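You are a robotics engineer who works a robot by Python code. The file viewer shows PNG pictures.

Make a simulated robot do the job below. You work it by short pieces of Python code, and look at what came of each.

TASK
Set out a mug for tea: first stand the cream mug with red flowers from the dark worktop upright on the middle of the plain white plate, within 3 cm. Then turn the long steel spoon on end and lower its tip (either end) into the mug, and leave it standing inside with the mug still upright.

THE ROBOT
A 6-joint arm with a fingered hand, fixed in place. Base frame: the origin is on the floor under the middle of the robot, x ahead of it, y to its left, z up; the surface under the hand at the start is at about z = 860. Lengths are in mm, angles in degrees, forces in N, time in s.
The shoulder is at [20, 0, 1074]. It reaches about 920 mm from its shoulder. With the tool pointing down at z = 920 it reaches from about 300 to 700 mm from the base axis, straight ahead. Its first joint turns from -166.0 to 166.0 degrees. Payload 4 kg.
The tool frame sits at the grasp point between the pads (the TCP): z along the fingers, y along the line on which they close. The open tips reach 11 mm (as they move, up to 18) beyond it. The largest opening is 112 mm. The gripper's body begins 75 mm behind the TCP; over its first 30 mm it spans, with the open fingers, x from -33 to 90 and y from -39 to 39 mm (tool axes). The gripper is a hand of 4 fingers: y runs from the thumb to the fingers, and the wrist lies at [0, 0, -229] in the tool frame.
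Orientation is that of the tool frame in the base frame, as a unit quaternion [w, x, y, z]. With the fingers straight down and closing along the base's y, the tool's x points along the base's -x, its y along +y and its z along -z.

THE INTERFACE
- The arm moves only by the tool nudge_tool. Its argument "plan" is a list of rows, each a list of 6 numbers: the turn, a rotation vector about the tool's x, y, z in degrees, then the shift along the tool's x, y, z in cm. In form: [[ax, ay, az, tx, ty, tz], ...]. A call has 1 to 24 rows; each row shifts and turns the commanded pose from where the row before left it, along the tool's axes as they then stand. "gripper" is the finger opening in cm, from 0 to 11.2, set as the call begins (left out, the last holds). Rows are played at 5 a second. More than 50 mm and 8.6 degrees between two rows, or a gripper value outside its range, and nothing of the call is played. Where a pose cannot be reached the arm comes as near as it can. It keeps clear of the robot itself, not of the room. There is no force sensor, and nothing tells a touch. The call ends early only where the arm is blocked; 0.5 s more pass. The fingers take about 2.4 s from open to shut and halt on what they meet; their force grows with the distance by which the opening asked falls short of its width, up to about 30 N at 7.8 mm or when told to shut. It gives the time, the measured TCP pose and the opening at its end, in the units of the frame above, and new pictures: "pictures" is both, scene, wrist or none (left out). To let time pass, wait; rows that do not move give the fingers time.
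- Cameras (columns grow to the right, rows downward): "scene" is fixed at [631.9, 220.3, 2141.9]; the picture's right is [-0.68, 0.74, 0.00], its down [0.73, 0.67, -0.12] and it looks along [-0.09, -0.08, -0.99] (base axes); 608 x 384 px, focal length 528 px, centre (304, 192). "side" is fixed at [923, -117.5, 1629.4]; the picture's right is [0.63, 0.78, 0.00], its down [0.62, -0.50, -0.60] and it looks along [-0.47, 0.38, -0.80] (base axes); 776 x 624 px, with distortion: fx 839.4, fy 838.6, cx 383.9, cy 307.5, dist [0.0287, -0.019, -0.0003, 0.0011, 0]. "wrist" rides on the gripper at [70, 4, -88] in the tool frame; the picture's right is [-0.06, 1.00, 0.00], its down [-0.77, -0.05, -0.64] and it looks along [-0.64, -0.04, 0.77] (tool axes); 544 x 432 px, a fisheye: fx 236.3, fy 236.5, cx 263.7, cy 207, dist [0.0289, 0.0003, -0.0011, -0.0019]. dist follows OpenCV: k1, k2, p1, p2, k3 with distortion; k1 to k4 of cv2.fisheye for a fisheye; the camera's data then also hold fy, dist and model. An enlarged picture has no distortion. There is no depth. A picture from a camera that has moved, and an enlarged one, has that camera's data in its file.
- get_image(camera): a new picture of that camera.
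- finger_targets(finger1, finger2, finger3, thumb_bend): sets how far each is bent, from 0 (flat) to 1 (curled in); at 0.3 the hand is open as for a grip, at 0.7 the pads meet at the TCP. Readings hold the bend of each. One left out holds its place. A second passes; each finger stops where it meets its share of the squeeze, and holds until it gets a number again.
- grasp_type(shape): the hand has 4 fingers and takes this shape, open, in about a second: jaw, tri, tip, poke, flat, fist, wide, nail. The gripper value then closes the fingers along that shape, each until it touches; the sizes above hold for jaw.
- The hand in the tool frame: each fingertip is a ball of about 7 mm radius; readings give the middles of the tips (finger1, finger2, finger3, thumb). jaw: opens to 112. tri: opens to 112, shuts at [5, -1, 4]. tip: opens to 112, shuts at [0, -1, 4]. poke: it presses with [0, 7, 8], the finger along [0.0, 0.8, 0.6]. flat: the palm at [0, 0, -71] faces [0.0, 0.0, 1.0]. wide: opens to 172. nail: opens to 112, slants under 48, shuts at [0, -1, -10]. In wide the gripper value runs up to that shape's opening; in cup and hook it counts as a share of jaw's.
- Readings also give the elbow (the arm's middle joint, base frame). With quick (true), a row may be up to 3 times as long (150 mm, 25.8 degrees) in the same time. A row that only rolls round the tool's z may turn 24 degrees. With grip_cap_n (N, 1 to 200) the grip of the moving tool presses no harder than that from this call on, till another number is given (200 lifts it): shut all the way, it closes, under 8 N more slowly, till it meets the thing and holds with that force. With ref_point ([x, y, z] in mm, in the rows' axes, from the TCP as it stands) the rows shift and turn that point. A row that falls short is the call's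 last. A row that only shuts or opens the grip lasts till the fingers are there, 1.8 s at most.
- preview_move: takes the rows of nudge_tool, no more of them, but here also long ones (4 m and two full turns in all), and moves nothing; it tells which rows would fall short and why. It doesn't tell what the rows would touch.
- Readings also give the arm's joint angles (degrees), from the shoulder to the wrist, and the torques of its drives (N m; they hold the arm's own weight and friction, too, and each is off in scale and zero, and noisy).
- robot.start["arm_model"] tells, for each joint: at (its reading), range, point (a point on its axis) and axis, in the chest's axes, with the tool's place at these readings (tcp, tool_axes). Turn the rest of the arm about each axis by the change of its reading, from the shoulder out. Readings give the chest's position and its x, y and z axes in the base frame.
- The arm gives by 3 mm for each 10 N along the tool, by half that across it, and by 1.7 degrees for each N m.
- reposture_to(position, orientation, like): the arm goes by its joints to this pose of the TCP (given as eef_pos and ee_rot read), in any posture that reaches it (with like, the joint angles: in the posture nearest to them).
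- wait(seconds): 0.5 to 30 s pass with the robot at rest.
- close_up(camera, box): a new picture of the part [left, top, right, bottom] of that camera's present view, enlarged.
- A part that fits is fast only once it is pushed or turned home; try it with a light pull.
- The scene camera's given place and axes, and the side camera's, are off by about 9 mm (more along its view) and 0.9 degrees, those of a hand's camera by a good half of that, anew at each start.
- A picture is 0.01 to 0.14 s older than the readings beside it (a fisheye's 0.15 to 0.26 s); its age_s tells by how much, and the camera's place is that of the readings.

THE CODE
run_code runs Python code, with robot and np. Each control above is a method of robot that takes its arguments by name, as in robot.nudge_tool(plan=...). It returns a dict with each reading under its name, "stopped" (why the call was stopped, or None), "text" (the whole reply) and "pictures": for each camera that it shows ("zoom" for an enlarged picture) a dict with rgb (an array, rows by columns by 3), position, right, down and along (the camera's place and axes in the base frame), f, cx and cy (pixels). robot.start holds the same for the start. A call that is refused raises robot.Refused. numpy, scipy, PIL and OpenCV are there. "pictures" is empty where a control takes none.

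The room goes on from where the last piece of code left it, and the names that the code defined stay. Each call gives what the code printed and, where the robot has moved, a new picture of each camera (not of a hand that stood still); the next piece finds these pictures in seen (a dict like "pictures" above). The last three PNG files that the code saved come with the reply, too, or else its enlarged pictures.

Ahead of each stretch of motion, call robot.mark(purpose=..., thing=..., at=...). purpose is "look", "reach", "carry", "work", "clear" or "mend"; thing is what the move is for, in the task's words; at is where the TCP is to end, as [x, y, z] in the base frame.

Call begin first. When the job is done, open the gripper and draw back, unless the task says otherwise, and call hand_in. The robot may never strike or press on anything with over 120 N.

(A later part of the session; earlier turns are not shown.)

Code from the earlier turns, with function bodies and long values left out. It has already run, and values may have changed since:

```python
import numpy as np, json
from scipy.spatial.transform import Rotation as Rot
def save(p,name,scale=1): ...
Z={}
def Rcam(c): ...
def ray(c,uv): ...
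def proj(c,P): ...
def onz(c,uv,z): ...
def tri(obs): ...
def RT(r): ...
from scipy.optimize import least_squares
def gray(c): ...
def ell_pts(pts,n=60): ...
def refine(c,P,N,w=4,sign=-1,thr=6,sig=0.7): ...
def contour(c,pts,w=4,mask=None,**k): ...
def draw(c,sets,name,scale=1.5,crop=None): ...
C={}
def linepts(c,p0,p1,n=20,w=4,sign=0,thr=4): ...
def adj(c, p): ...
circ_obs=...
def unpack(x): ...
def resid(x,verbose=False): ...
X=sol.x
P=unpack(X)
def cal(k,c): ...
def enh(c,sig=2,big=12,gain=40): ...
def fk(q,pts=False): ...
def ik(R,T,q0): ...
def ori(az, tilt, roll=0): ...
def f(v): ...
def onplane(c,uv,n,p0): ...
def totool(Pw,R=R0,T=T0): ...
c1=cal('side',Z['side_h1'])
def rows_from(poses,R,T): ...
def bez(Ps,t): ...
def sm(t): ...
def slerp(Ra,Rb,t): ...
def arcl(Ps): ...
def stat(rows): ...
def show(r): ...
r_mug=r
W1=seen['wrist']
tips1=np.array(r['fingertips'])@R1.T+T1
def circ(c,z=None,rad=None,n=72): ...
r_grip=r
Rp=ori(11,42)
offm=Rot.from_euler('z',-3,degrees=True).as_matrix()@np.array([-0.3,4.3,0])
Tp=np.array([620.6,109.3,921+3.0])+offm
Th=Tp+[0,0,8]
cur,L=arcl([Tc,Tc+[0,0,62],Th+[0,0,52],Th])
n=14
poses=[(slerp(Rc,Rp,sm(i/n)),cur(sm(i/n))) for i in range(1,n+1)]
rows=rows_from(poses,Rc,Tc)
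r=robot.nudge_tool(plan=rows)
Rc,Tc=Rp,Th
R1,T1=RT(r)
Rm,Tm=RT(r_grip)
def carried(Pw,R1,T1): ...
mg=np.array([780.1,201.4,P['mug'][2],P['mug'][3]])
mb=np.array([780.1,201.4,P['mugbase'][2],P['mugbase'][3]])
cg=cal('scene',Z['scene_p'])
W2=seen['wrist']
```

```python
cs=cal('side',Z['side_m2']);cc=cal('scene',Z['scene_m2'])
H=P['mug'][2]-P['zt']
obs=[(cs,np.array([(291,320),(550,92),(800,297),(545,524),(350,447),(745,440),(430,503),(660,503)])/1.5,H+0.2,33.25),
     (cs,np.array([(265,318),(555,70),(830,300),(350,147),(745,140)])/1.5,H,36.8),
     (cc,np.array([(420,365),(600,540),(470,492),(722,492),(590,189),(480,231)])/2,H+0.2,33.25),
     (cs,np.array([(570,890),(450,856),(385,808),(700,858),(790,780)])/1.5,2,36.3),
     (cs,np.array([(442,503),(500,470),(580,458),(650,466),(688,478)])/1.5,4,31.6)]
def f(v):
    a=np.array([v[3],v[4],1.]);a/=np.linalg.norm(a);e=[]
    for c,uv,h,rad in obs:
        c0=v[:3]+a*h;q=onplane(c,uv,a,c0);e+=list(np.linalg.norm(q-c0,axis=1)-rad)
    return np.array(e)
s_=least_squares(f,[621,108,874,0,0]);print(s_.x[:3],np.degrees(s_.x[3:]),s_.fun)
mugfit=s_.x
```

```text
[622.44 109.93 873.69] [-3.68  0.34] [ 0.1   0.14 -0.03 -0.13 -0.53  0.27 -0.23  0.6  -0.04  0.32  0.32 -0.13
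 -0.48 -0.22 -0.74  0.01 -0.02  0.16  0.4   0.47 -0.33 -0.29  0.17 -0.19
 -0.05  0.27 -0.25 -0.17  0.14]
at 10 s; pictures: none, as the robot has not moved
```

```python
a=np.array([mugfit[3],mugfit[4],1.]);a/=np.linalg.norm(a)
rv=np.cross(a,[0,0,1.]);dR=Rot.from_rotvec(rv).as_matrix()
base0=mugfit[:3];base1=np.array([620.8,109.4,864.7])
n=6;poses=[]
for i in range(1,n+1):
    d=Rot.from_rotvec(rv*sm(i/n/0.7)).as_matrix();b=base0+(base1-base0)*np.array([sm(i/n/0.7)]*2+[sm(i/n)])
    poses.append((d@Rc,b+d@(Tc-base0)))
rows=rows_from(poses,Rc,Tc);stat(rows)
robot.mark(purpose='carry',thing='cream mug with red flowers',at=[round(float(v),1) for v in poses[-1][1]])
r=robot.nudge_tool(plan=rows);show(r)
Rc,Tc=poses[-1]
R1,T1=RT(r);print(Tc,T1-Tc,np.degrees(Rot.from_matrix(Rc.T@R1).as_rotvec()))
Z['side_m3']=robot.close_up(camera='side', box=[300,368,440,505])['pictures']['zoom']
cg=cal('side',Z['side_m3'])
mg=np.array([base1[0],base1[1],base1[2]+H,36.8]);mb=np.array([base1[0],base1[1],base1[2]+2,36.3])
draw(Z['side_m3'],[proj(cg,circ(mg)),proj(cg,circ(mb))],'a.png',1.5)
W3=robot.get_image(camera='wrist')['pictures']['wrist'];save(W3,'b.png',2)
```

```text
n 6 mm [1. 2. 2. 2. 2. 1.] deg [0.5 1.2 1.2 0.7 0.  0. ]
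stopped None
time 11.1
eef_pos [624.0, 113.0, 924.3]
ee_rot [0.33, -0.087, 0.939, 0.041]
grip_width 61.8
bend [0.49, 0.47, 0.5, 0.48]
fingertips [[19.5, 36.5, 3.9], [-0.4, 39.3, 4.0], [-19.4, 33.6, 4.3], [0.7, -40.9, 3.2]]
joint angles [-9.8, 41.3, 0.0, 107.8, -1.6, -7.7, -90.4]
joint torques [1.51, -17.22, -1.28, -3.43, -0.04, -0.56, -0.15]
[622.62 112.73 923.03] [1.38 0.27 1.27] [-0.08 -0.37  0.04]
at 11 s; pictures: scene, wrist, side, a.png, b.png
```

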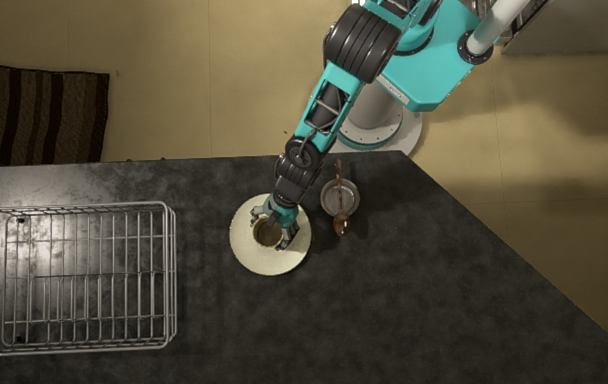

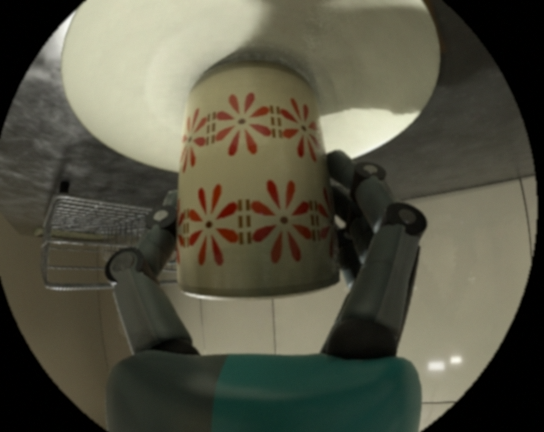

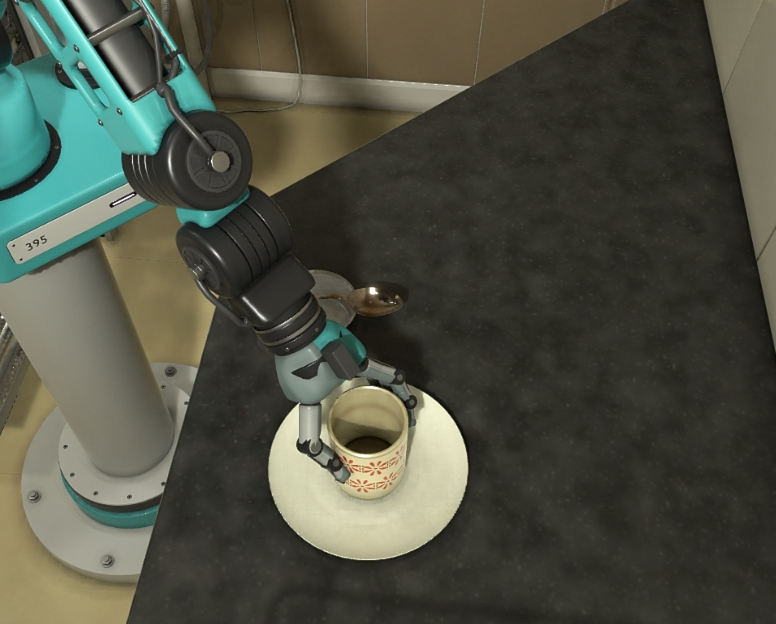

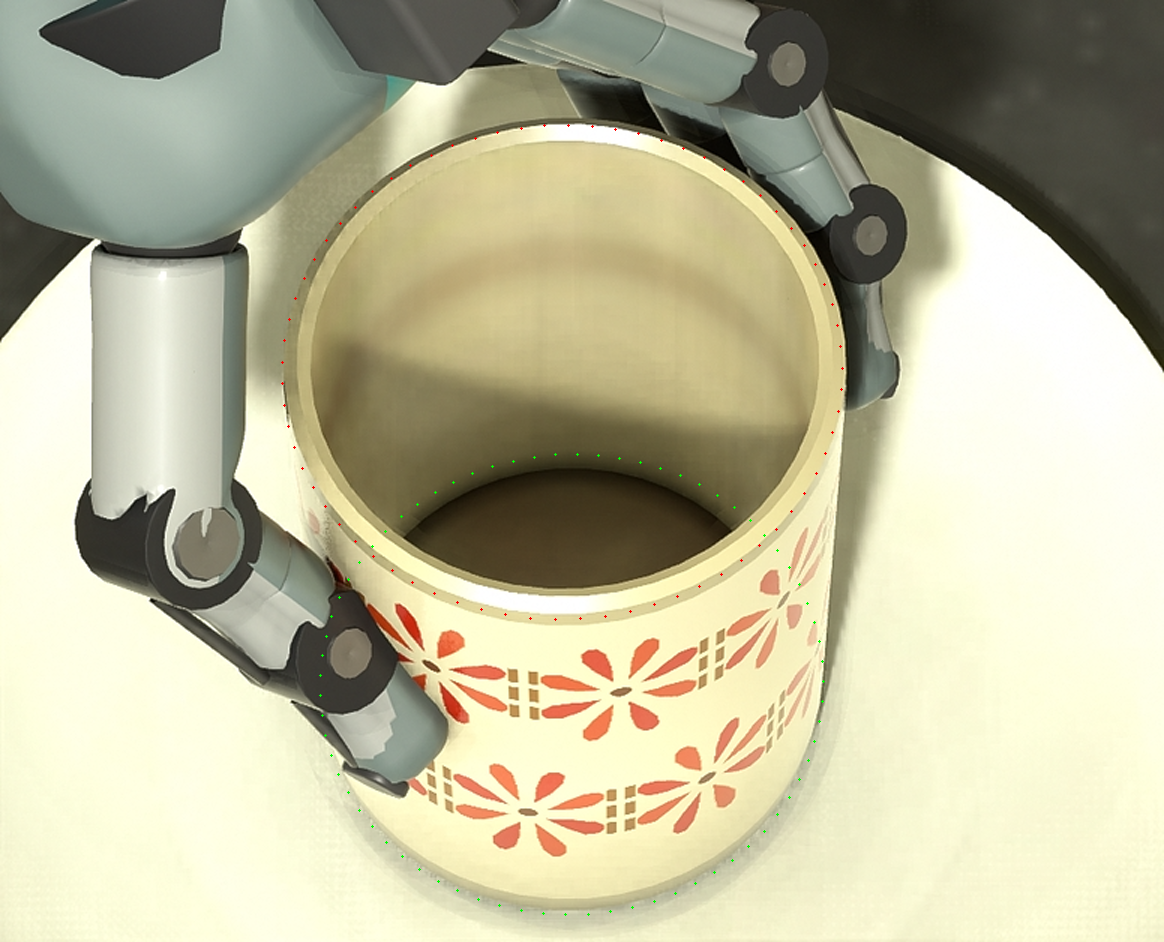

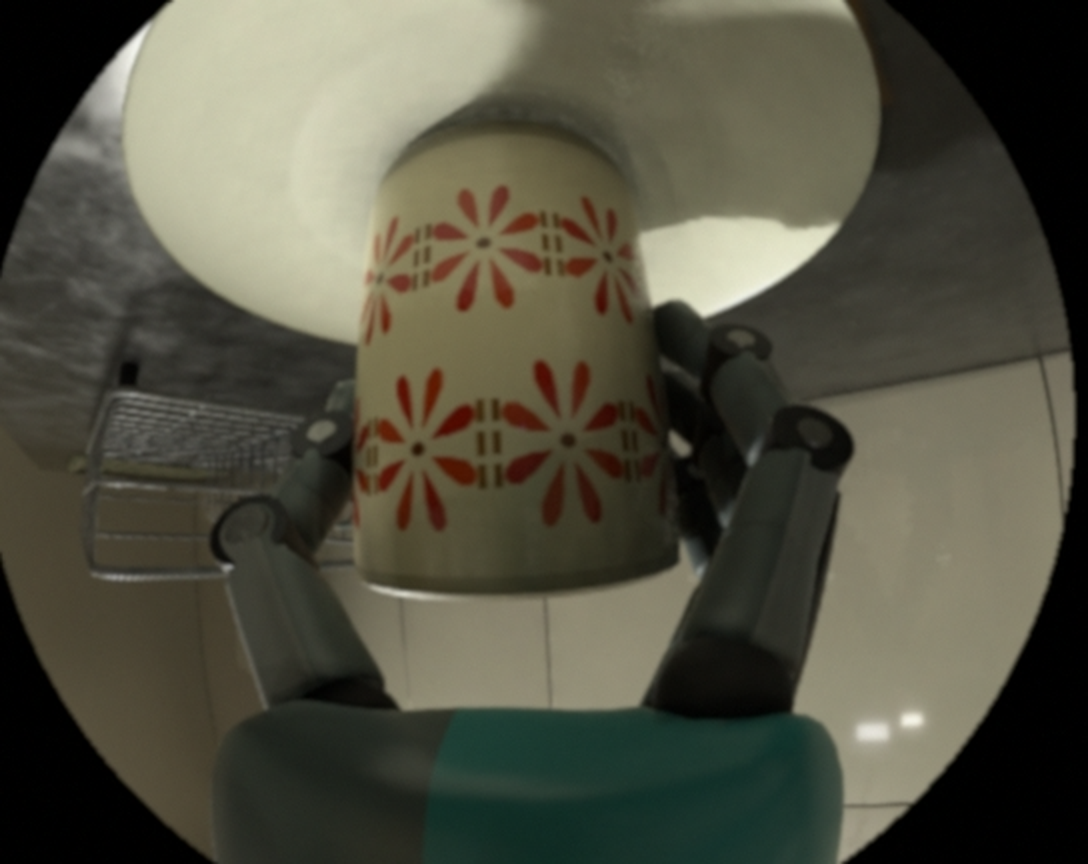

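```python
Z['scene_sp4']=robot.close_up(camera='scene', box=[290,152,391,216])['pictures']['zoom']
Z['scene_sp5']=robot.close_up(camera='scene', box=[290,180,391,244])['pictures']['zoom']
save(Z['scene_sp4'],'a.png',2);save(Z['scene_sp5'],'b.png',2)
E0=np.array([376.98,110.34,0]);dS=np.array([135.6,132.5,0]);dS/=np.linalg.norm(dS);nS=np.array([-dS[1],dS[0],0])
def sc(Pw): Pw=np.atleast_2d(Pw);return np.c_[(Pw-E0)@dS,(Pw-E0)@nS,Pw[:,2]]
up=[(120,374),(200,385),(300,392),(400,394),(500,393),(600,394),(700,395),(800,395),(900,395),(1000,396),(1080,401)]
lo=[(120,459),(200,467),(300,470),(400,468),(500,462),(600,456),(700,449),(800,442),(900,435),(1000,436),(1080,447)]
mid=(np.array(up)+np.array(lo))/2/1.5
print(sc(onplane(c1,mid,nS,E0)))
print(np.linalg.norm(onplane(c1,np.array(up)/1.5,c1['along'],E0+[40,40,902])-onplane(c1,np.array(lo)/1.5,c1['along'],E0+[40,40,902]),axis=1))
print('bowl centre',sc(P['bowl'][:3]))
print('view dir',ray(c1,mid[2])[0]@np.array([dS,nS,[0,0,1]]).T)
```

```text
[[  6.39   0.   898.58]
 [ 16.3    0.   898.1 ]
 [ 28.85   0.   898.92]
 [ 41.48   0.   900.76]
 [ 54.12   0.   903.29]
 [ 66.66   0.   905.62]
 [ 79.13   0.   908.02]
 [ 91.54   0.   910.52]
 [103.87   0.   912.99]
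 [116.08   0.   914.57]
 [125.76   0.   914.39]]
[10.35  9.99  9.5   9.01  8.41  7.55  6.58  5.73  4.87  4.87  5.6 ]
bowl centre [[ 94.57  -0.35 899.72]]
view dir [-0.22  0.58 -0.79]
at 11 s; pictures: a.png, b.png
```

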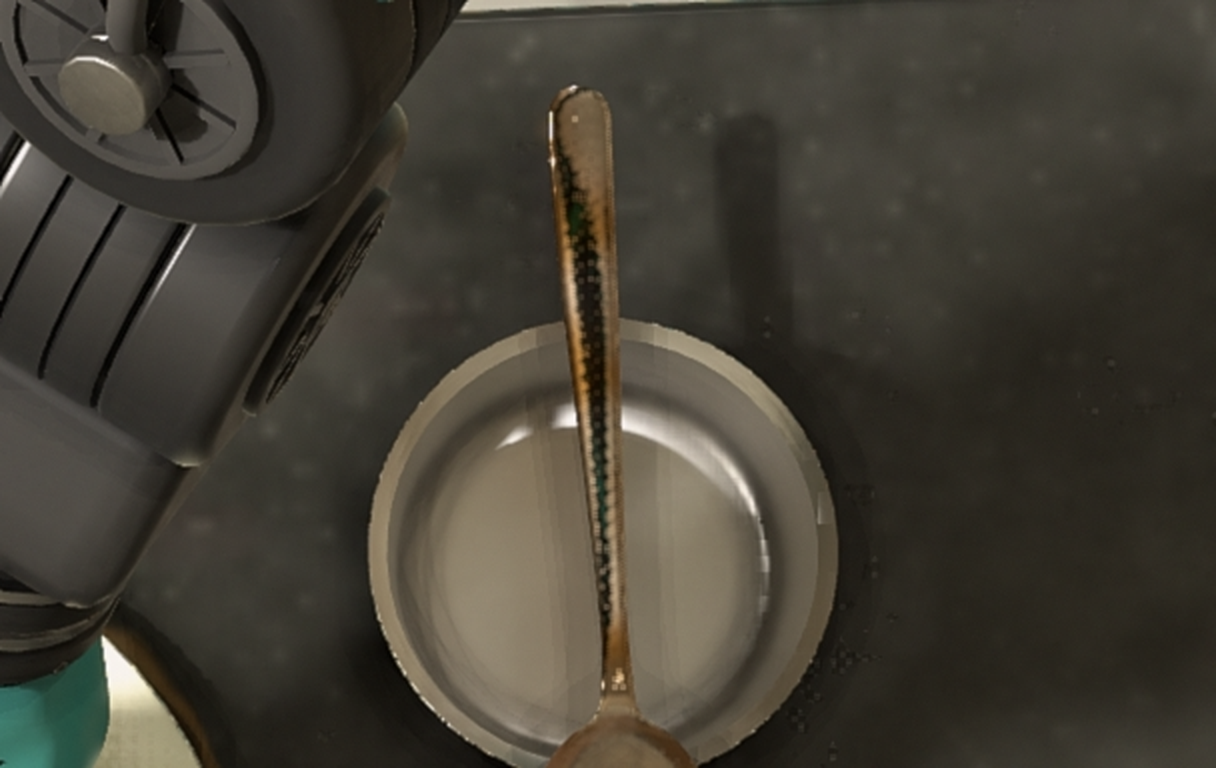

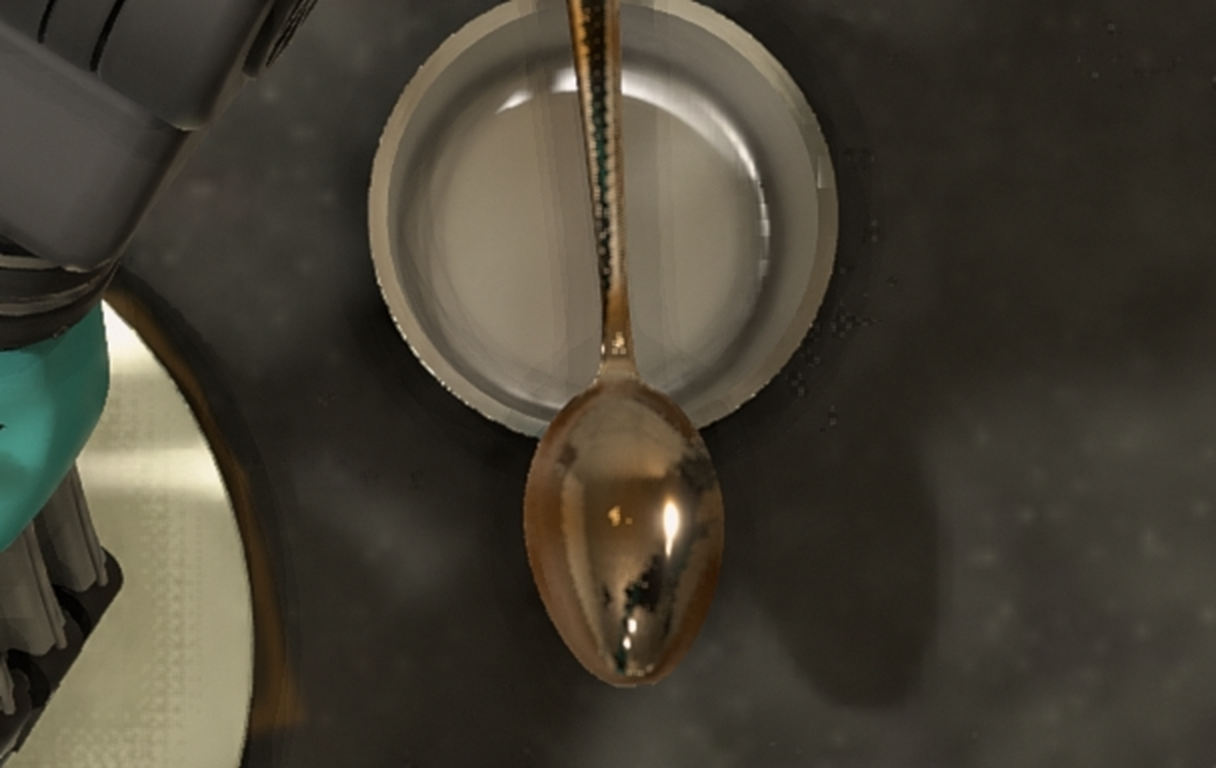

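```python
r_set=r
r_hov=dict(eef_pos=[622.0,112.6,931.9],ee_rot=[0.359,-0.092,0.928,0.035])
def up(uv,s): return (np.array(uv,float)+.5)/s-.5
feat_obs=[]
def addf(k,c,rr,s,d):
    for nm,uv in d.items(): feat_obs.append((k,c,RT(rr),nm,up(uv,s)))
addf('side',Z['side_hand'],robot.start,1,dict(tA=(199,413),tB=(171,513),fA=(570,280),fB=(608,348),scr=(381,22)))
addf('side',Z['side_g'],r_mug,1.5,dict(tA=(343,513),tB=(377,695),fA=(761,41),fB=(868,119)))
addf('scene',Z['scene_g'],r_mug,2,dict(tA=(388,208),tB=(298,244),fA=(800,522),fB=(808,624),scr=(719,132)))
addf('side',Z['side_m2'],r_hov,1.5,dict(tA2=(186,488),tB2=(337,604),fA2=(765,8),fB2=(857,181)))
addf('scene',Z['scene_m2'],r_hov,2,dict(tA2=(419,146),tB2=(406,256),fA2=(822,483),fB2=(761,567),scr=(784,39)))
addf('side',Z['side_m3'],r_set,1.5,dict(tA2=(205,545),tB2=(350,653),fA2=(786,64),fB2=(870,235)))
addf('wrist',W1,r_mug,2,dict(tAw=(271,523),tBw=(266,432),fAw=(814,433),fBw=(799,346)))
addf('wrist',W2,r_hov,2,dict(tB2w=(320,432)))
names=['tA','tB','fA','fB','scr','tA2','tB2','fA2','fB2']
f0=np.array([[-10,-47,-40],[-10,-60,-16],[-28,48,-42],[-28,58,-15],[-33,0,-125],[-10,-50,-42],[-10,-50,-15],[-28,48,-42],[-28,45,-13]],float)
def featpos(F,nm):
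    if nm.endswith('w'):
        p=F[names.index(nm[:-1])].copy();p[0]*=-1;return p
    return F[names.index(nm)]
# plate rim in the wrist pictures
for nm,W in (('W2',W2),('W3',W3)):
    cg=cal('wrist',W);pp=proj(cg,circ(P['plate'],n=120));N=np.roll(pp,-1,0)-np.roll(pp,1,0);N=np.c_[N[:,1],-N[:,0]];N/=np.linalg.norm(N,axis=1)[:,None]
    N*=np.sign(np.sum(N*(pp-pp.mean(0)),axis=1))[:,None]
    m=(pp[:,1]>25)&((pp[:,0]<165)|(pp[:,0]>365))&(pp[:,1]<165)
    C[nm]=refine(W,pp[m],N[m],8)
circ_obs+= [('wrist',W2,'plate',C['W2'],.8),('wrist',W3,'plate',C['W3'],.8)]
# mug silhouette in W1: distance of ray to the axis = r
sil=[(W1,up(p,2)) for p in [(383,230),(371,400),(371,520),(650,210),(670,400),(680,520)]]
rimw=up([(420,587),(500,594),(600,588),(650,575)],2);basew=up([(440,136),(515,121),(590,135)],2)
pt_obs2=[('side',Z['side_g'],tips1[2],up((893,178),1.5),5),('side',Z['side_g'],tips1[3],up((370,790),1.5),5),('scene',Z['scene_g'],tips1[2],up((811,657),2),4),('scene',Z['scene_g'],tips1[3],up((265,257),2),4),
 ('wrist',W1,tips1[0],up((773,328),2),1.5),('wrist',W1,tips1[3],up((286,408),2),1.5)]
def resid2(x,verbose=False):
    P=unpack(x);r=list(resid(x[:35],verbose));F=x[35:].reshape(-1,3)
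    for k,c,(R,T),nm,uv in feat_obs:
        X_=R@featpos(F,nm)+T;cc_=adj(c,P[k]);e=proj(cc_,X_)[0]-uv
        e=e*np.linalg.norm(X_-cc_['position'])/c['f']
        if verbose: print(k,nm,e)
        r+=list(e/0.7)
    for k,c,X_,uv,sg in pt_obs2:
        e=proj(adj(c,P[k]),X_)[0]-uv
        if verbose: print(k,'pt',e)
        r+=list(e/sg)
    cw_=adj(W1,P['wrist']);e=[]
    for c,uv in sil:
        d=ray(cw_,uv)[0][:2];d/=np.linalg.norm(d);v=P['mug'][:2]-cw_['position'][:2];e.append(abs(d[0]*v[1]-d[1]*v[0])-P['mug'][3])
    if verbose: print('sil',np.array(e))
    r+=list(np.array(e)/0.8)
    for uvs,o in ((rimw,'mug'),(basew,'mugbase')):
        d=ray(cw_,uvs);v=cw_['position'][:2]-P[o][:2];A=(d[:,:2]**2).sum(1);B=d[:,:2]@v;Cc=v@v-P[o][3]**2
        t=(-B-np.sqrt(np.maximum(B*B-A*Cc,0)))/A;e=cw_['position'][2]+t*d[:,2]-P[o][2]
        if verbose: print(o,'w',e)
        r+=list(e/1.5)
    r+=list((F-f0).ravel()/15)
    return np.array(r)
sol=least_squares(resid2,np.r_[X,f0.ravel()],loss='soft_l1',f_scale=2,x_scale='jac');X2=sol.x
resid2(X2,True);Pold=P;P=unpack(X2)
for k,v in P.items():print(k,v)
print(X2[35:].reshape(-1,3));print(np.sqrt(np.diag(np.linalg.inv(sol.jac.T@sol.jac)))[18:31])
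```

```text
side plate 0.03 0.10
scene plate -0.04 0.18
wrist plate -0.01 0.23
side mug 0.16 0.34
scene mug 0.02 0.13
wrist mug 0.59 0.80
side mugbase -0.18 0.22
side bowl 0.02 0.08
scene bowl -0.04 0.11
wrist bowl 0.02 0.16
wrist plate -0.81 0.71
wrist plate 0.77 0.90
side line 0 0.19 0.12
side line 1 0.25 0.39
scene line 0 -0.57 0.39
scene line 1 -0.44 0.40
wrist line 0 0.17 1.09
side pt [-2.01  0.68]
side pt [ 6.06 -0.43]
side pt [7.54 0.71]
side pt [-0.53 -1.31]
scene pt [ 2.06 -4.3 ]
scene pt [-0.15 -1.94]
scene pt [-2.34 -1.1 ]
side tA [-0.23 -0.34]
side tB [-0.35 -0.15]
side fA [-0.1   0.07]
side fB [-0.17 -0.03]
side scr [-0.22 -0.22]
side tA [-0.14 -0.65]
side tB [-0.25 -0.37]
side fA [-0.43 -0.13]
side fB [-0.24 -0.19]
scene tA [-0.1  -0.44]
scene tB [-0.08  0.08]
scene fA [-0.04  0.4 ]
scene fB [0.09 0.19]
scene scr [0.41 0.2 ]
side tA2 [-0.14  0.58]
side tB2 [0.06 0.43]
side fA2 [-0.27  0.35]
side fB2 [-0.22  0.53]
scene tA2 [-0.09 -0.19]
scene tB2 [-0.46  0.33]
scene fA2 [-0.04  0.1 ]
scene fB2 [-0.06 -0.12]
scene scr [-0.52  0.13]
side tA2 [ 0.35 -0.63]
side tB2 [ 0.61 -0.33]
side fA2 [ 0.18 -0.41]
side fB2 [ 0.37 -0.57]
wrist tAw [ 0.03 -2.26]
wrist tBw [ 0.12 -0.69]
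wrist fAw [ 0.07 -0.05]
wrist fBw [-0.1  -0.29]
wrist tB2w [-0.15  1.38]
side pt [-1.13  3.53]
side pt [ 2.57 -2.3 ]
scene pt [-1.82 -1.08]
scene pt [ 4.68 -2.37]
wrist pt [-1.46  0.11]
wrist pt [1.13 0.67]
sil [-0.88 -0.46 -0.46 -0.78 -1.23 -0.45]
mug w [-0.84 -0.76 -0.67 -1.13]
mugbase w [-0.45 -0.12  0.48]
scene [ -0.77  -0.51   0.04  -3.19 -12.3  -14.  ]
side [ 0.29 -0.34  0.01 -0.27 -5.62  0.78]
wrist [-0.13 -0.39  0.73  1.86 -2.63 -3.23]
plate [621.63 110.96 875.59  98.44]
mug [780.41 207.08 956.24  36.81]
bowl [444.78 176.9  898.3   47.2 ]
zt 861.1620157655309
lines [[  0.79 320.44]
 [  0.   247.73]]
mugbase [780.41 207.08 863.16  36.31]
[[  -8.5   -46.88  -39.18]
 [  -8.12  -59.59  -14.1 ]
 [ -26.02   48.9   -40.57]
 [ -25.37   59.43  -13.35]
 [ -28.56    3.94 -132.85]
 [  -7.18  -50.64  -41.32]
 [  -8.98  -43.84  -14.91]
 [ -25.71   48.    -39.38]
 [ -24.83   45.44  -10.63]]
[0.42 0.51 0.45 0.16 0.39 0.45 0.66 0.17 0.5  0.64 0.82 0.14 0.84]
at 11 s; pictures: none, as the robot has not moved
```

```python
c1=cal('side',Z['side_h1']);c2=cal('side',Z['side_h2']);cws=cal('wrist',Z['wrist_sp']);c4=cal('scene',Z['scene_sp4']);c5=cal('scene',Z['scene_sp5'])
end,e1=tri([(c1,up((65,415),1.5)),(cws,up((143,203),2)),(c4,up((578,86),2))]);tip,e2=tri([(c2,up((1002,475),1.5)),(cws,up((820,988),2)),(c5,up((633,686),2))])
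print(end,e1,tip,e2)
E0=np.r_[end[:2],0];dS=np.r_[(tip-end)[:2],0];dS/=np.linalg.norm(dS);nS=np.array([-dS[1],dS[0],0]);azS=np.degrees(np.arctan2(dS[1],dS[0]));print(azS)
prof=sc(onplane(c1,up((np.array(up_:=[(120,374),(200,385),(300,392),(400,394),(500,393),(600,394),(700,395),(800,395),(900,395),(1000,396),(1080,401)])+np.array(lo))/2,1.5),nS,E0));print(prof)
print('scene mid',sc(onz(c4,up([(581,130),(586,220),(592,320)],2),898)))
print('bowl',sc(P['bowl'][:3]),'tip',sc(tip))
def spoon_pose(s,dz=0,lat=0,pitch=3.5):
    zc=np.mean(np.interp([s-19,s,s+19],prof[:,0],prof[:,2]))
    R=ori(azS,pitch);return R,E0+dS*s+nS*lat+[0,0,zc+dz]-R[:,2]*3.7+R[:,1]*0.5
Rs,Ts=spoon_pose(23)
qs,e=ik(Rs,Ts,r['joint angles']);print(Ts,qs,e)
tip_t=Rs.T@(tip-Ts);print('tip in tool',tip_t)
mugc=np.array([621.6,111.0])
for azf in (10,0,-15,-30,-45):
    for tilt,zt_,dx in ((95,975,0),(75,872,0)):
        R=ori(azf,tilt,180);T=np.r_[mugc,zt_]-R@tip_t
        q,e=ik(R,T,[-10,40,0,110,0,-50,80]);print(azf,tilt,T,q,round(e,2),np.degrees(np.linalg.norm(Rot.from_matrix(Rs.T@R).as_rotvec())).round())
```

```text
[377.18 110.19 896.51] [0.4, 0.7, 0.5] [512.33 243.92 912.54] [0.3, 0.8, 0.5]
44.69860203140388
[[  6.54   0.   897.26]
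 [ 16.48   0.   896.81]
 [ 29.07   0.   897.67]
 [ 41.73   0.   899.55]
 [ 54.4    0.   902.14]
 [ 66.97   0.   904.51]
 [ 79.48   0.   906.96]
 [ 91.92   0.   909.5 ]
 [104.28   0.   912.03]
 [116.53   0.   913.65]
 [126.24   0.   913.5 ]]
scene mid [[  9.38  -0.47 898.  ]
 [ 27.88  -0.3  898.  ]
 [ 48.35  -0.02 898.  ]]
bowl [[ 94.98  -0.13 898.3 ]] tip [[190.13   0.   912.54]]
[393.02 126.56 901.73] [ -17.47   30.29    0.    126.37   -1.7    20.22 -116.6 ] 3.2993347450981175e-13
tip in tool [-167.7    -0.5    -0.57]
10 95 [ 607.85  108.07 1142.11] [-12.98  30.7    0.   128.89  11.06 -74.32 100.39] 0.0 158.0
10 75 [ 664.98  118.14 1033.84] [-10.79  39.47   0.   115.91   1.2  -50.38  91.12] 0.0 153.0
0 95 [ 607.55  110.5  1142.11] [-28.65  39.98   0.   126.97  76.76 -60.61 162.16] 0.0 151.0
0 75 [ 665.56  110.5  1033.84] [-19.27  40.98   0.   114.63  27.51 -46.36 115.82] 0.0 146.0
-15 95 [ 607.9   114.15 1142.11] [-36.09  43.     0.   119.15  82.02 -38.49 161.14] 0.0 142.0
-15 75 [ 663.93   99.14 1033.84] [-27.42  45.15   0.   109.    50.16 -31.93 135.67] 0.0 135.0
-30 95 [ 609.19  117.59 1142.11] [-40.08  46.69   0.   105.44  84.   -19.74 151.79] 5.8 133.0
-30 75 [ 659.42   88.59 1033.84] [-31.97  49.79   0.    99.46  61.95 -14.94 141.74] 0.0 124.0
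-45 95 [ 611.31  120.58 1142.11] [-40.15  49.65   0.    89.87  84.    -6.48 138.99] 37.82 125.0
-45 75 [ 652.33   79.56 1033.84] [-34.31  55.75   0.    85.5   71.7    1.27 140.04] 0.0 114.0
at 11 s; pictures: none, as the robot has not moved
```

```python
Tcl=Tc-Rc[:,2]*80
robot.mark(purpose='clear',thing='cream mug with red flowers',at=[round(float(v),1) for v in Tcl])
r=robot.nudge_tool(plan=[[0,0,0,0,0,0]],gripper=10.0);show(r)
if r['grip_width']>92:
    n=5;poses=[(Rc,Tc+(Tcl-Tc)*sm(i/n)) for i in range(1,n+1)]
    rows=rows_from(poses,Rc,Tc);stat(rows)
    r=robot.nudge_tool(plan=rows);show(r);Tc=Tcl
    R1,T1=RT(r);print(Tc,T1-Tc,np.degrees(Rot.from_matrix(Rc.T@R1).as_rotvec()))
```

```text
stopped None
time 12.8
eef_pos [623.5, 113.0, 923.1]
ee_rot [0.328, -0.087, 0.94, 0.041]
grip_width 99.1
bend [0.34, 0.34, 0.34, 0.35]
fingertips [[18.7, 57.3, 4.2], [0.7, 57.1, 3.8], [-19.2, 56.8, 5.2], [-0.1, -58.7, 3.3]]
joint angles [-9.8, 41.4, 0.0, 107.8, -1.5, -7.8, -90.4]
joint torques [0.94, -17.33, -1.4, -4.03, -0.14, -0.65, -0.1]
n 5 mm [ 8. 20. 24. 20.  8.] deg [0. 0. 0. 0. 0.]
stopped None
time 14.2
eef_pos [574.8, 103.6, 984.8]
ee_rot [0.329, -0.086, 0.939, 0.039]
grip_width 99.4
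bend [0.34, 0.34, 0.34, 0.35]
fingertips [[18.7, 57.3, 4.2], [0.7, 57.1, 3.8], [-19.2, 56.8, 5.2], [-0.1, -58.7, 3.3]]
joint angles [-9.6, 29.4, 0.0, 117.0, -1.7, -5.0, -90.5]
joint torques [1.01, -14.02, -1.26, -4.36, -0.23, -0.56, -0.1]
[573.99 102.16 985.67] [ 0.81  1.44 -0.87] [ 0.17 -0.25  0.08]
at 14 s; pictures: scene, wrist, side
```

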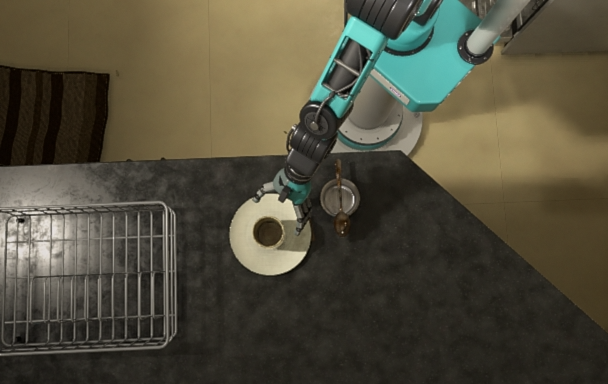

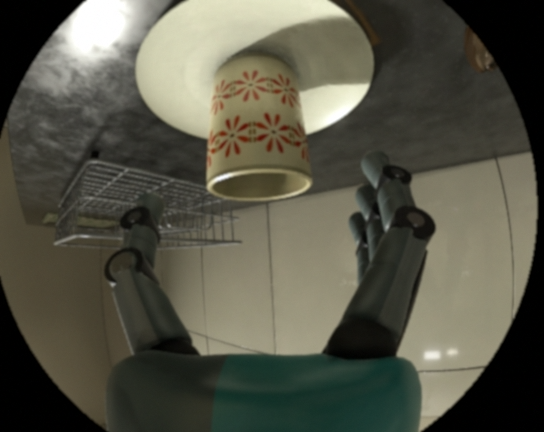

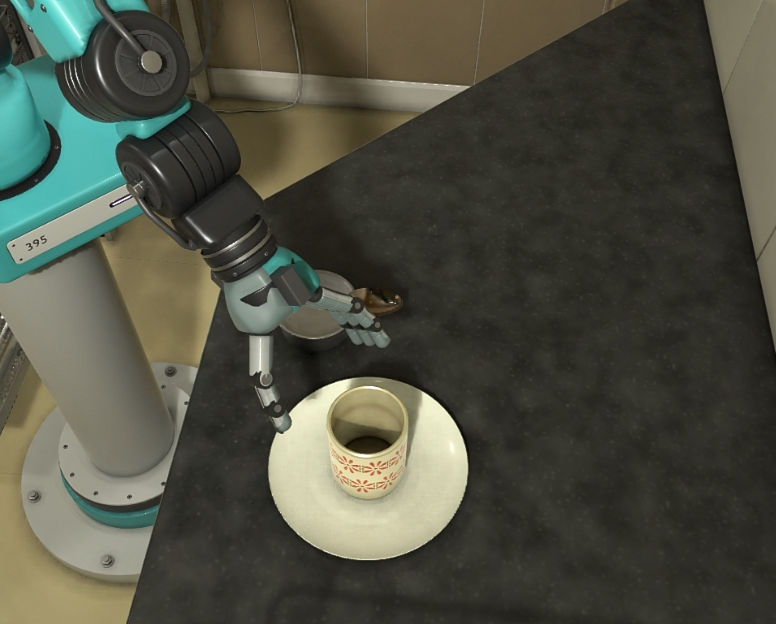

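```python
Rs,Ts=spoon_pose(22.5,dz=1.0)
cur,L=arcl([Tc,Tc+[-50,-5,35],Ts+[0,0,135],Ts]);n=16
def ease(t): return sm(t)*0.6+0.4*(1-(1-t)**2.5)*sm(min(1,t*3))  # slower at the end
poses=[(slerp(Rc,Rs,sm(i/n/0.72)),cur(ease(i/n))) for i in range(1,n+1)]
rows=rows_from(poses,Rc,Tc);stat(rows)
q=r['joint angles']
for R_,T_ in poses:
    q,e=ik(R_,T_,q);print(T_,q,round(e,1))
pv=robot.preview_move(plan=rows);print(pv['text'])
if 'every row is in reach' in pv['text']:
    robot.mark(purpose='reach',thing='long steel spoon',at=[round(float(v),1) for v in Ts])
    r=robot.nudge_tool(plan=rows,gripper=4.4);show(r);Rc,Tc=Rs,Ts
    R1,T1=RT(r);print(Tc,T1-Tc,np.degrees(Rot.from_matrix(Rc.T@R1).as_rotvec()));r_sp=r
```

```text
n 16 mm [ 3. 13. 23. 29. 29. 22. 21. 20. 19. 18. 16. 14. 11.  9.  5.  2.] deg [1.  2.8 4.3 5.3 6.  6.3 6.2 5.7 4.9 3.6 2.  0.3 0.  0.  0.  0. ]
[571.41 101.93 987.41] [ -9.36  29.06   0.   116.81  -2.04  -3.57 -91.46] 0.0
[560.45 101.58 993.7 ] [ -9.11  27.38   0.   117.17  -2.76  -0.21 -93.53] 0.0
[ 539.27  102.48 1002.39] [ -9.16  24.58   0.   118.45  -3.48   4.39 -96.23] 0.0
[ 510.72  105.4  1008.99] [ -9.76  21.49   0.   120.39  -3.91   9.41 -99.14] 0.0
[ 482.24  109.43 1010.25] [ -10.76   19.26    0.    121.99   -4.07   14.4  -102.18] 0.0
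[ 460.66  112.98 1007.02] [ -11.76   18.52    0.    122.32   -4.07   19.41 -105.42] 0.0
[441.12 116.48 999.81] [ -12.98   18.62    0.    122.59   -3.77   23.59 -108.52] 0.0
[424.36 119.68 988.56] [ -14.29   19.54    0.    122.91   -3.27   26.52 -111.35] 0.0
[411.54 122.24 974.25] [ -15.5    21.17    0.    123.23   -2.7    28.15 -113.76] 0.0
[402.84 124.04 958.64] [ -16.43   23.15    0.    123.56   -2.19   28.49 -115.59] 0.0
[397.54 125.16 943.41] [ -17.02   25.08    0.    124.11   -1.87   27.48 -116.58] 0.0
[394.66 125.78 929.74] [ -17.27   26.65    0.    125.09   -1.78   25.14 -116.63] 0.0
[393.3  126.07 918.38] [ -17.38   28.04    0.    125.79   -1.74   23.05 -116.6 ] 0.0
[392.79 126.18 909.84] [ -17.43   29.15    0.    126.18   -1.72   21.54 -116.6 ] 0.0
[392.67 126.21 904.51] [ -17.44   29.87    0.    126.37   -1.71   20.63 -116.62] 0.0
[392.67 126.21 902.69] [ -17.44   30.12    0.    126.43   -1.71   20.32 -116.63] 0.0
every row is in reach
fingertips at the last pose, as now bent (base frame): [[340.0, 154.0, 896.0], [354.0, 167.0, 897.0], [367.0, 180.0, 898.0], [435.0, 85.0, 899.0]]
stopped None
time 17.7
eef_pos [394.6, 125.8, 899.8]
ee_rot [0.028, -0.381, 0.924, 0.011]
grip_width 43.5
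bend [0.54, 0.55, 0.54, 0.55]
fingertips [[18.4, 29.3, 4.4], [0.0, 28.3, 4.2], [-19.1, 29.0, 4.0], [-0.5, -30.7, 3.1]]
joint angles [-17.4, 30.4, 0.0, 126.1, -1.6, 20.3, -116.8]
joint torques [1.13, -13.56, -1.3, -2.57, -0.18, -0.25, -0.13]
[392.67 126.21 902.69] [ 1.93 -0.41 -2.89] [ 0.05  0.05 -0.12]
at 18 s; pictures: scene, wrist, side
```

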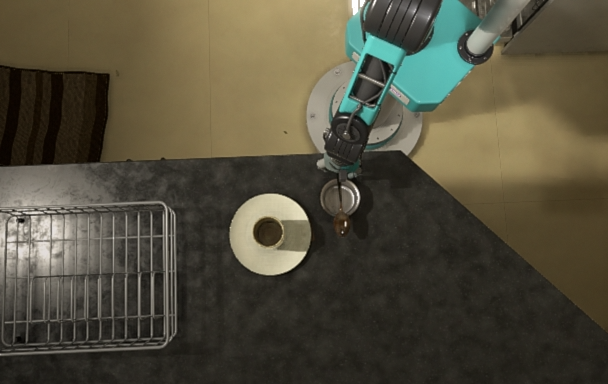

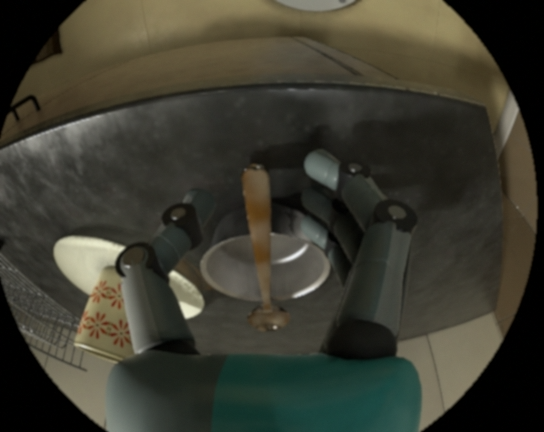

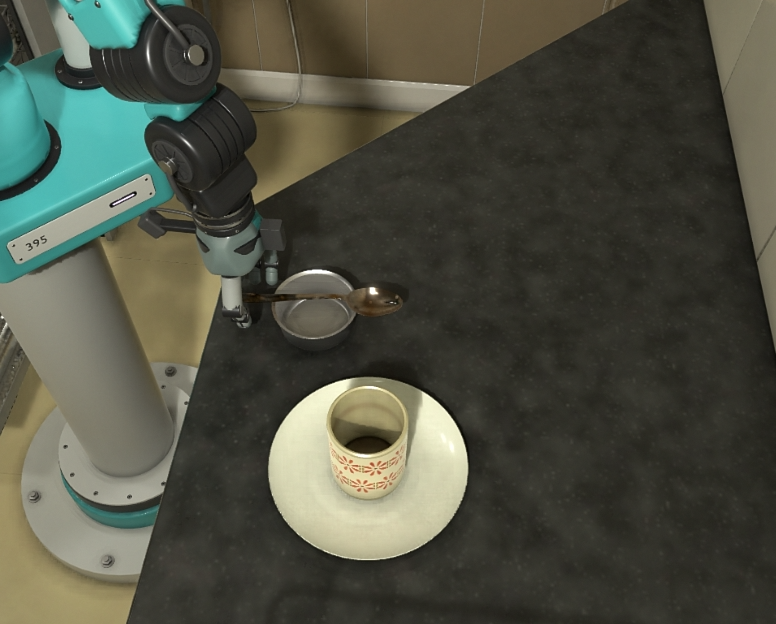

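```python
Z['side_s']=robot.close_up(camera='side', box=[195,235,325,340])['pictures']['zoom']
Z['scene_s']=robot.close_up(camera='scene', box=[290,140,391,204])['pictures']['zoom']
Z['wrist_s']=robot.close_up(camera='wrist', box=[160,130,370,300])['pictures']['zoom']
W4=seen['wrist']
tips4=np.array(r['fingertips'])@R1.T+T1;print('tips (s,n,z)',sc(tips4))
def sp3(s,n=0,dz=0): 
    s=np.atleast_1d(s);return E0+s[:,None]*dS+n*nS+np.c_[0*s,0*s,np.interp(s,prof[:,0],prof[:,2])+dz]
ss=np.arange(0,126,4.);hw=np.interp(ss,[0,4,8,30,48,70,100,115,126],[2,5.8,6.1,5.8,5.2,4.1,2.7,2.4,3])
outl=np.vstack([sp3(ss)+hw[:,None]*nS,sp3(ss)-hw[:,None]*nS])
def ball(c,p,rad=7):
    d=p-c['position'];d/=np.linalg.norm(d);a=np.cross(d,[0.3,0.5,0.1]);a/=np.linalg.norm(a);b=np.cross(d,a);t=np.linspace(0,6.28,30)[:,None]
    return proj(c,p+rad*(a*np.cos(t)+b*np.sin(t)))
for nm,k,fn,s_ in (('side_s','side','a.png',1.5),('scene_s','scene','b.png',2),('wrist_s','wrist','c.png',2)):
    cg=cal(k,Z[nm]);draw(Z[nm],[np.vstack([ball(cg,p) for p in tips4]),proj(cg,outl),proj(cg,circ(P['bowl']))],fn,s_)
```

```text
tips (s,n,z) [[  5.2   28.1  894.27]
 [ 23.56  27.14 895.58]
 [ 42.61  27.88 896.93]
 [ 24.11 -31.85 896.77]]
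at 18 s; pictures: a.png, b.png, c.png
```

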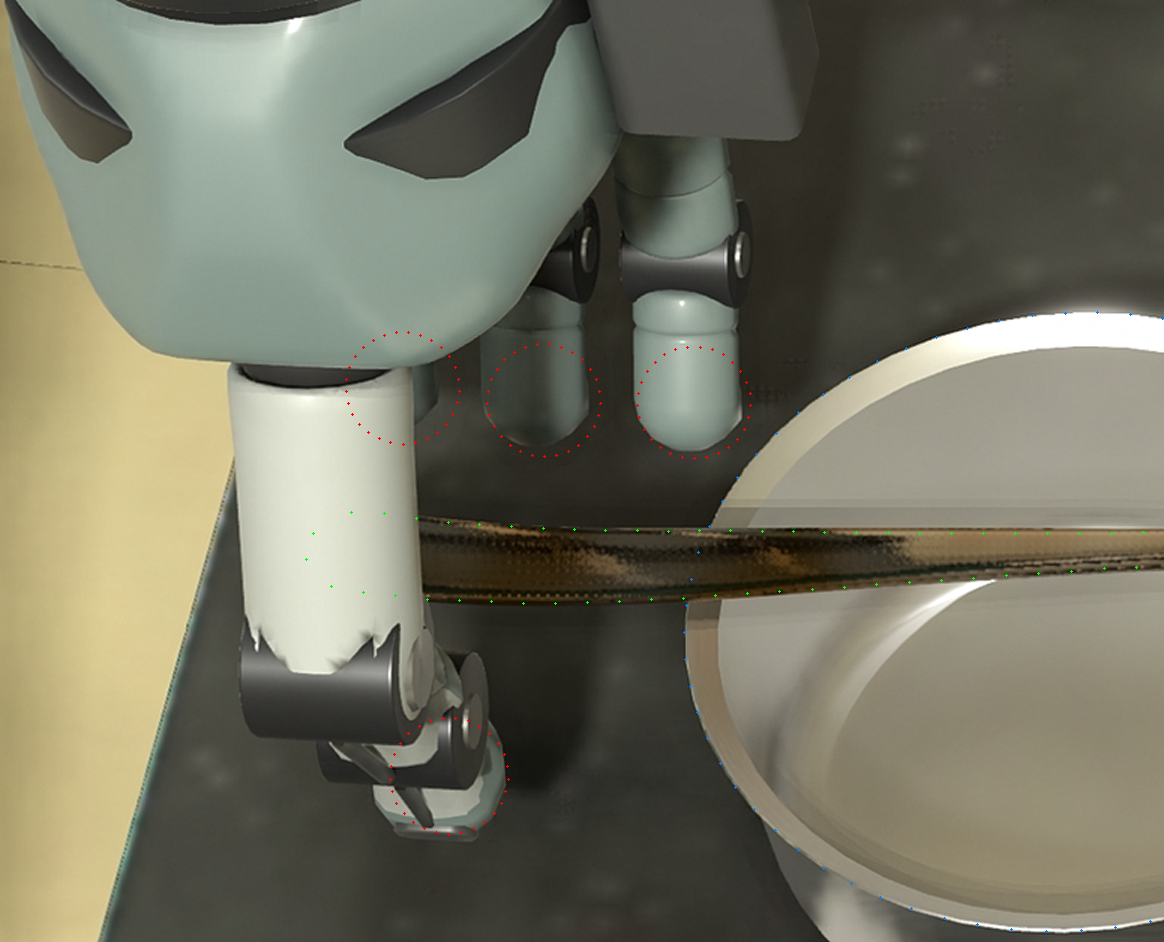

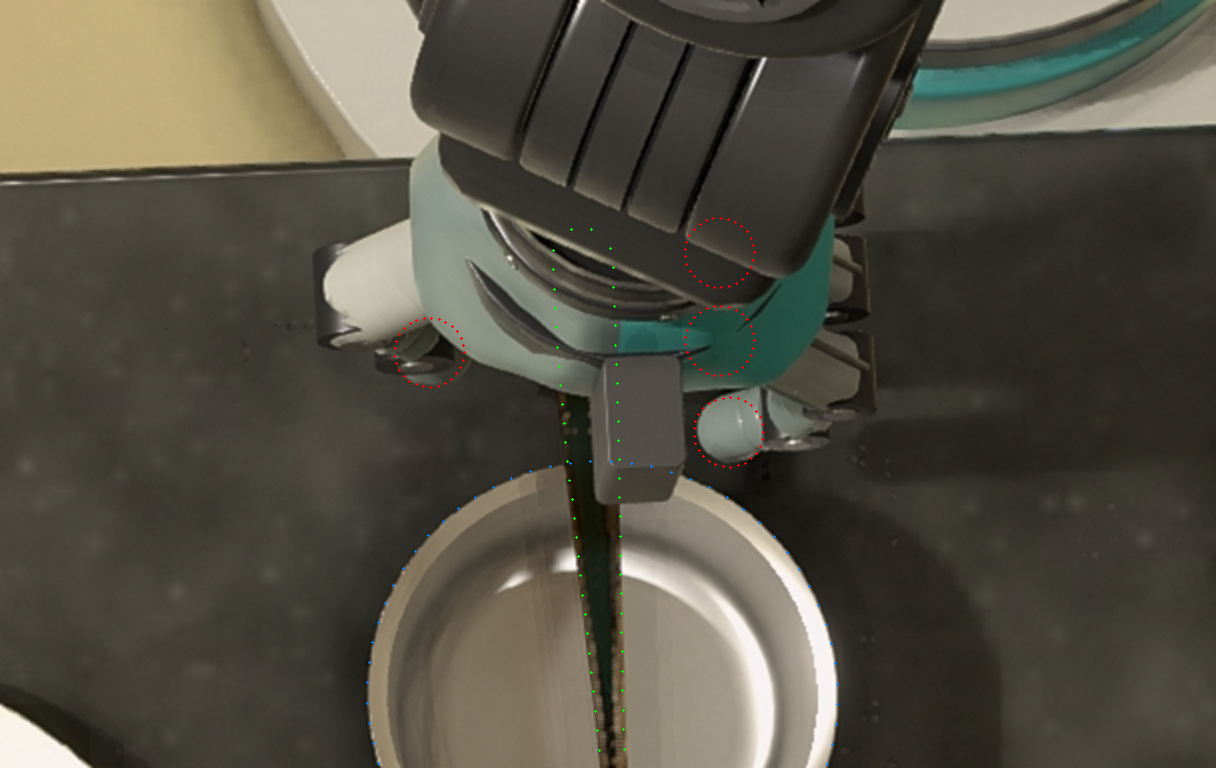

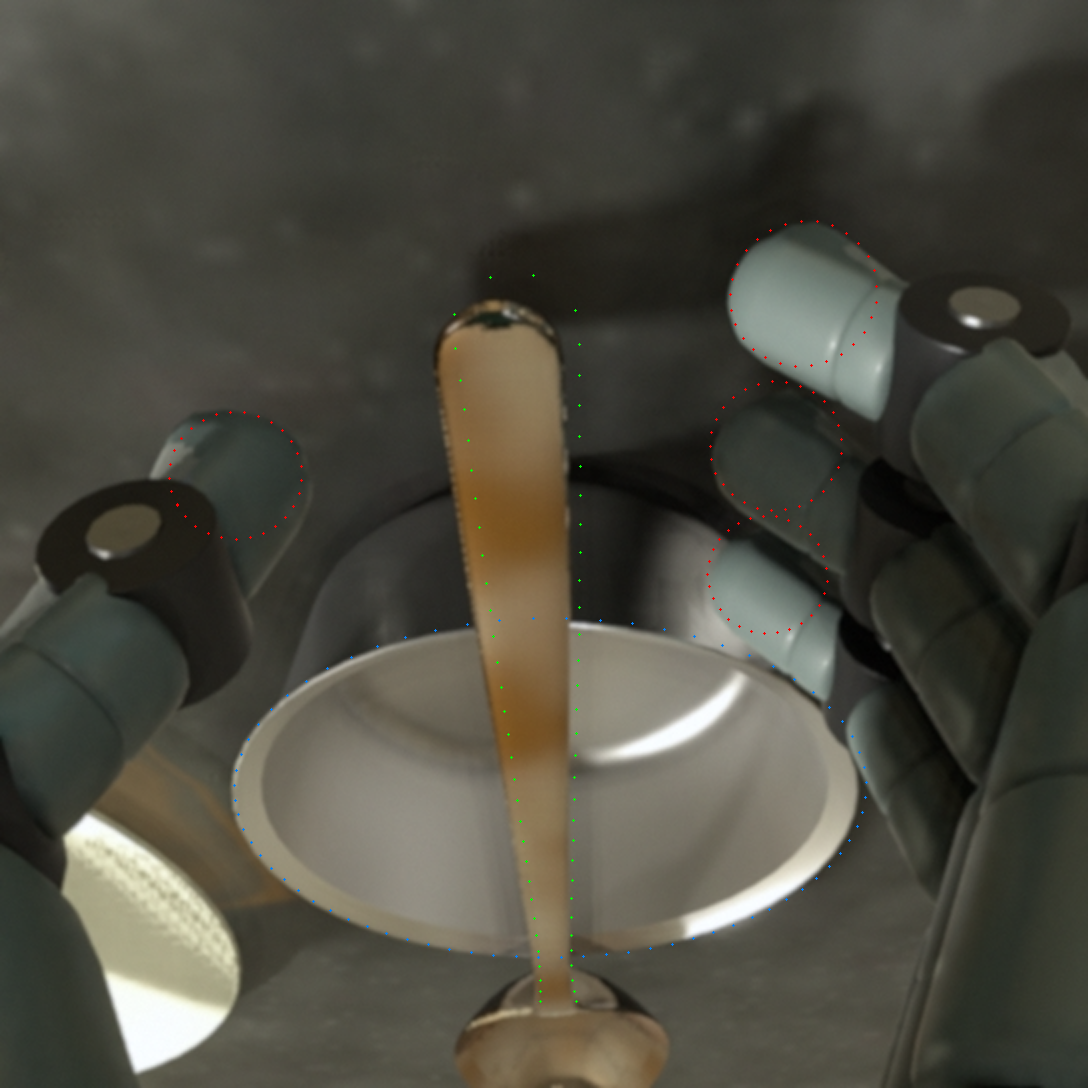

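```python
Tn=Tc+dS*0.7+[0,0,1.5]
rows=rows_from([(Rc,Tn),(Rc,Tn),(Rc,Tn),(Rc,Tn),(Rc,Tn)],Rc,Tc)
robot.mark(purpose='reach',thing='long steel spoon',at=[round(float(v),1) for v in Tn])
r=robot.nudge_tool(plan=rows,gripper=0,grip_cap_n=20);show(r);Tc=Tn
R1,T1=RT(r);print(Tc,T1-Tc,np.degrees(Rot.from_matrix(Rc.T@R1).as_rotvec()));r_sg=r
Z['side_s2']=robot.close_up(camera='side', box=[215,235,425,380])['pictures']['zoom']
Z['scene_s2']=robot.close_up(camera='scene', box=[270,152,410,242])['pictures']['zoom']
Z['wrist_s2']=robot.close_up(camera='wrist', box=[160,130,370,340])['pictures']['zoom']
tips5=np.array(r['fingertips'])@R1.T+T1;print('tips (s,n,z)',sc(tips5))
for nm,k,fn,s_ in (('side_s2','side','a.png',1.5),('scene_s2','scene','b.png',2),('wrist_s2','wrist','c.png',2)):
    cg=cal(k,Z[nm]);draw(Z[nm],[np.vstack([ball(cg,p) for p in tips5]),proj(cg,np.vstack([outl,tip])),proj(cg,circ(P['bowl']))],fn,s_)
```

```text
stopped None
time 19.2
eef_pos [394.6, 127.3, 903.0]
ee_rot [0.028, -0.381, 0.924, 0.011]
grip_width 7.0
bend [0.66, 0.66, 0.66, 0.68]
fingertips [[19.0, 12.5, 4.8], [0.1, 11.7, 5.3], [-19.6, 11.9, 4.9], [0.0, -11.7, 4.5]]
joint angles [-17.5, 30.1, 0.0, 126.2, -1.6, 20.6, -116.7]
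joint torques [0.9, -13.61, -1.36, -2.79, -0.15, -0.18, -0.1]
[393.16 126.7  904.19] [ 1.44  0.6  -1.19] [ 0.05  0.05 -0.12]
tips (s,n,z) [[  5.71  12.37 897.05]
 [ 24.61  11.61 897.69]
 [ 44.25  11.85 899.28]
 [ 24.71 -11.79 898.52]]
at 19 s; pictures: scene, wrist, side, a.png, b.png, c.png
```

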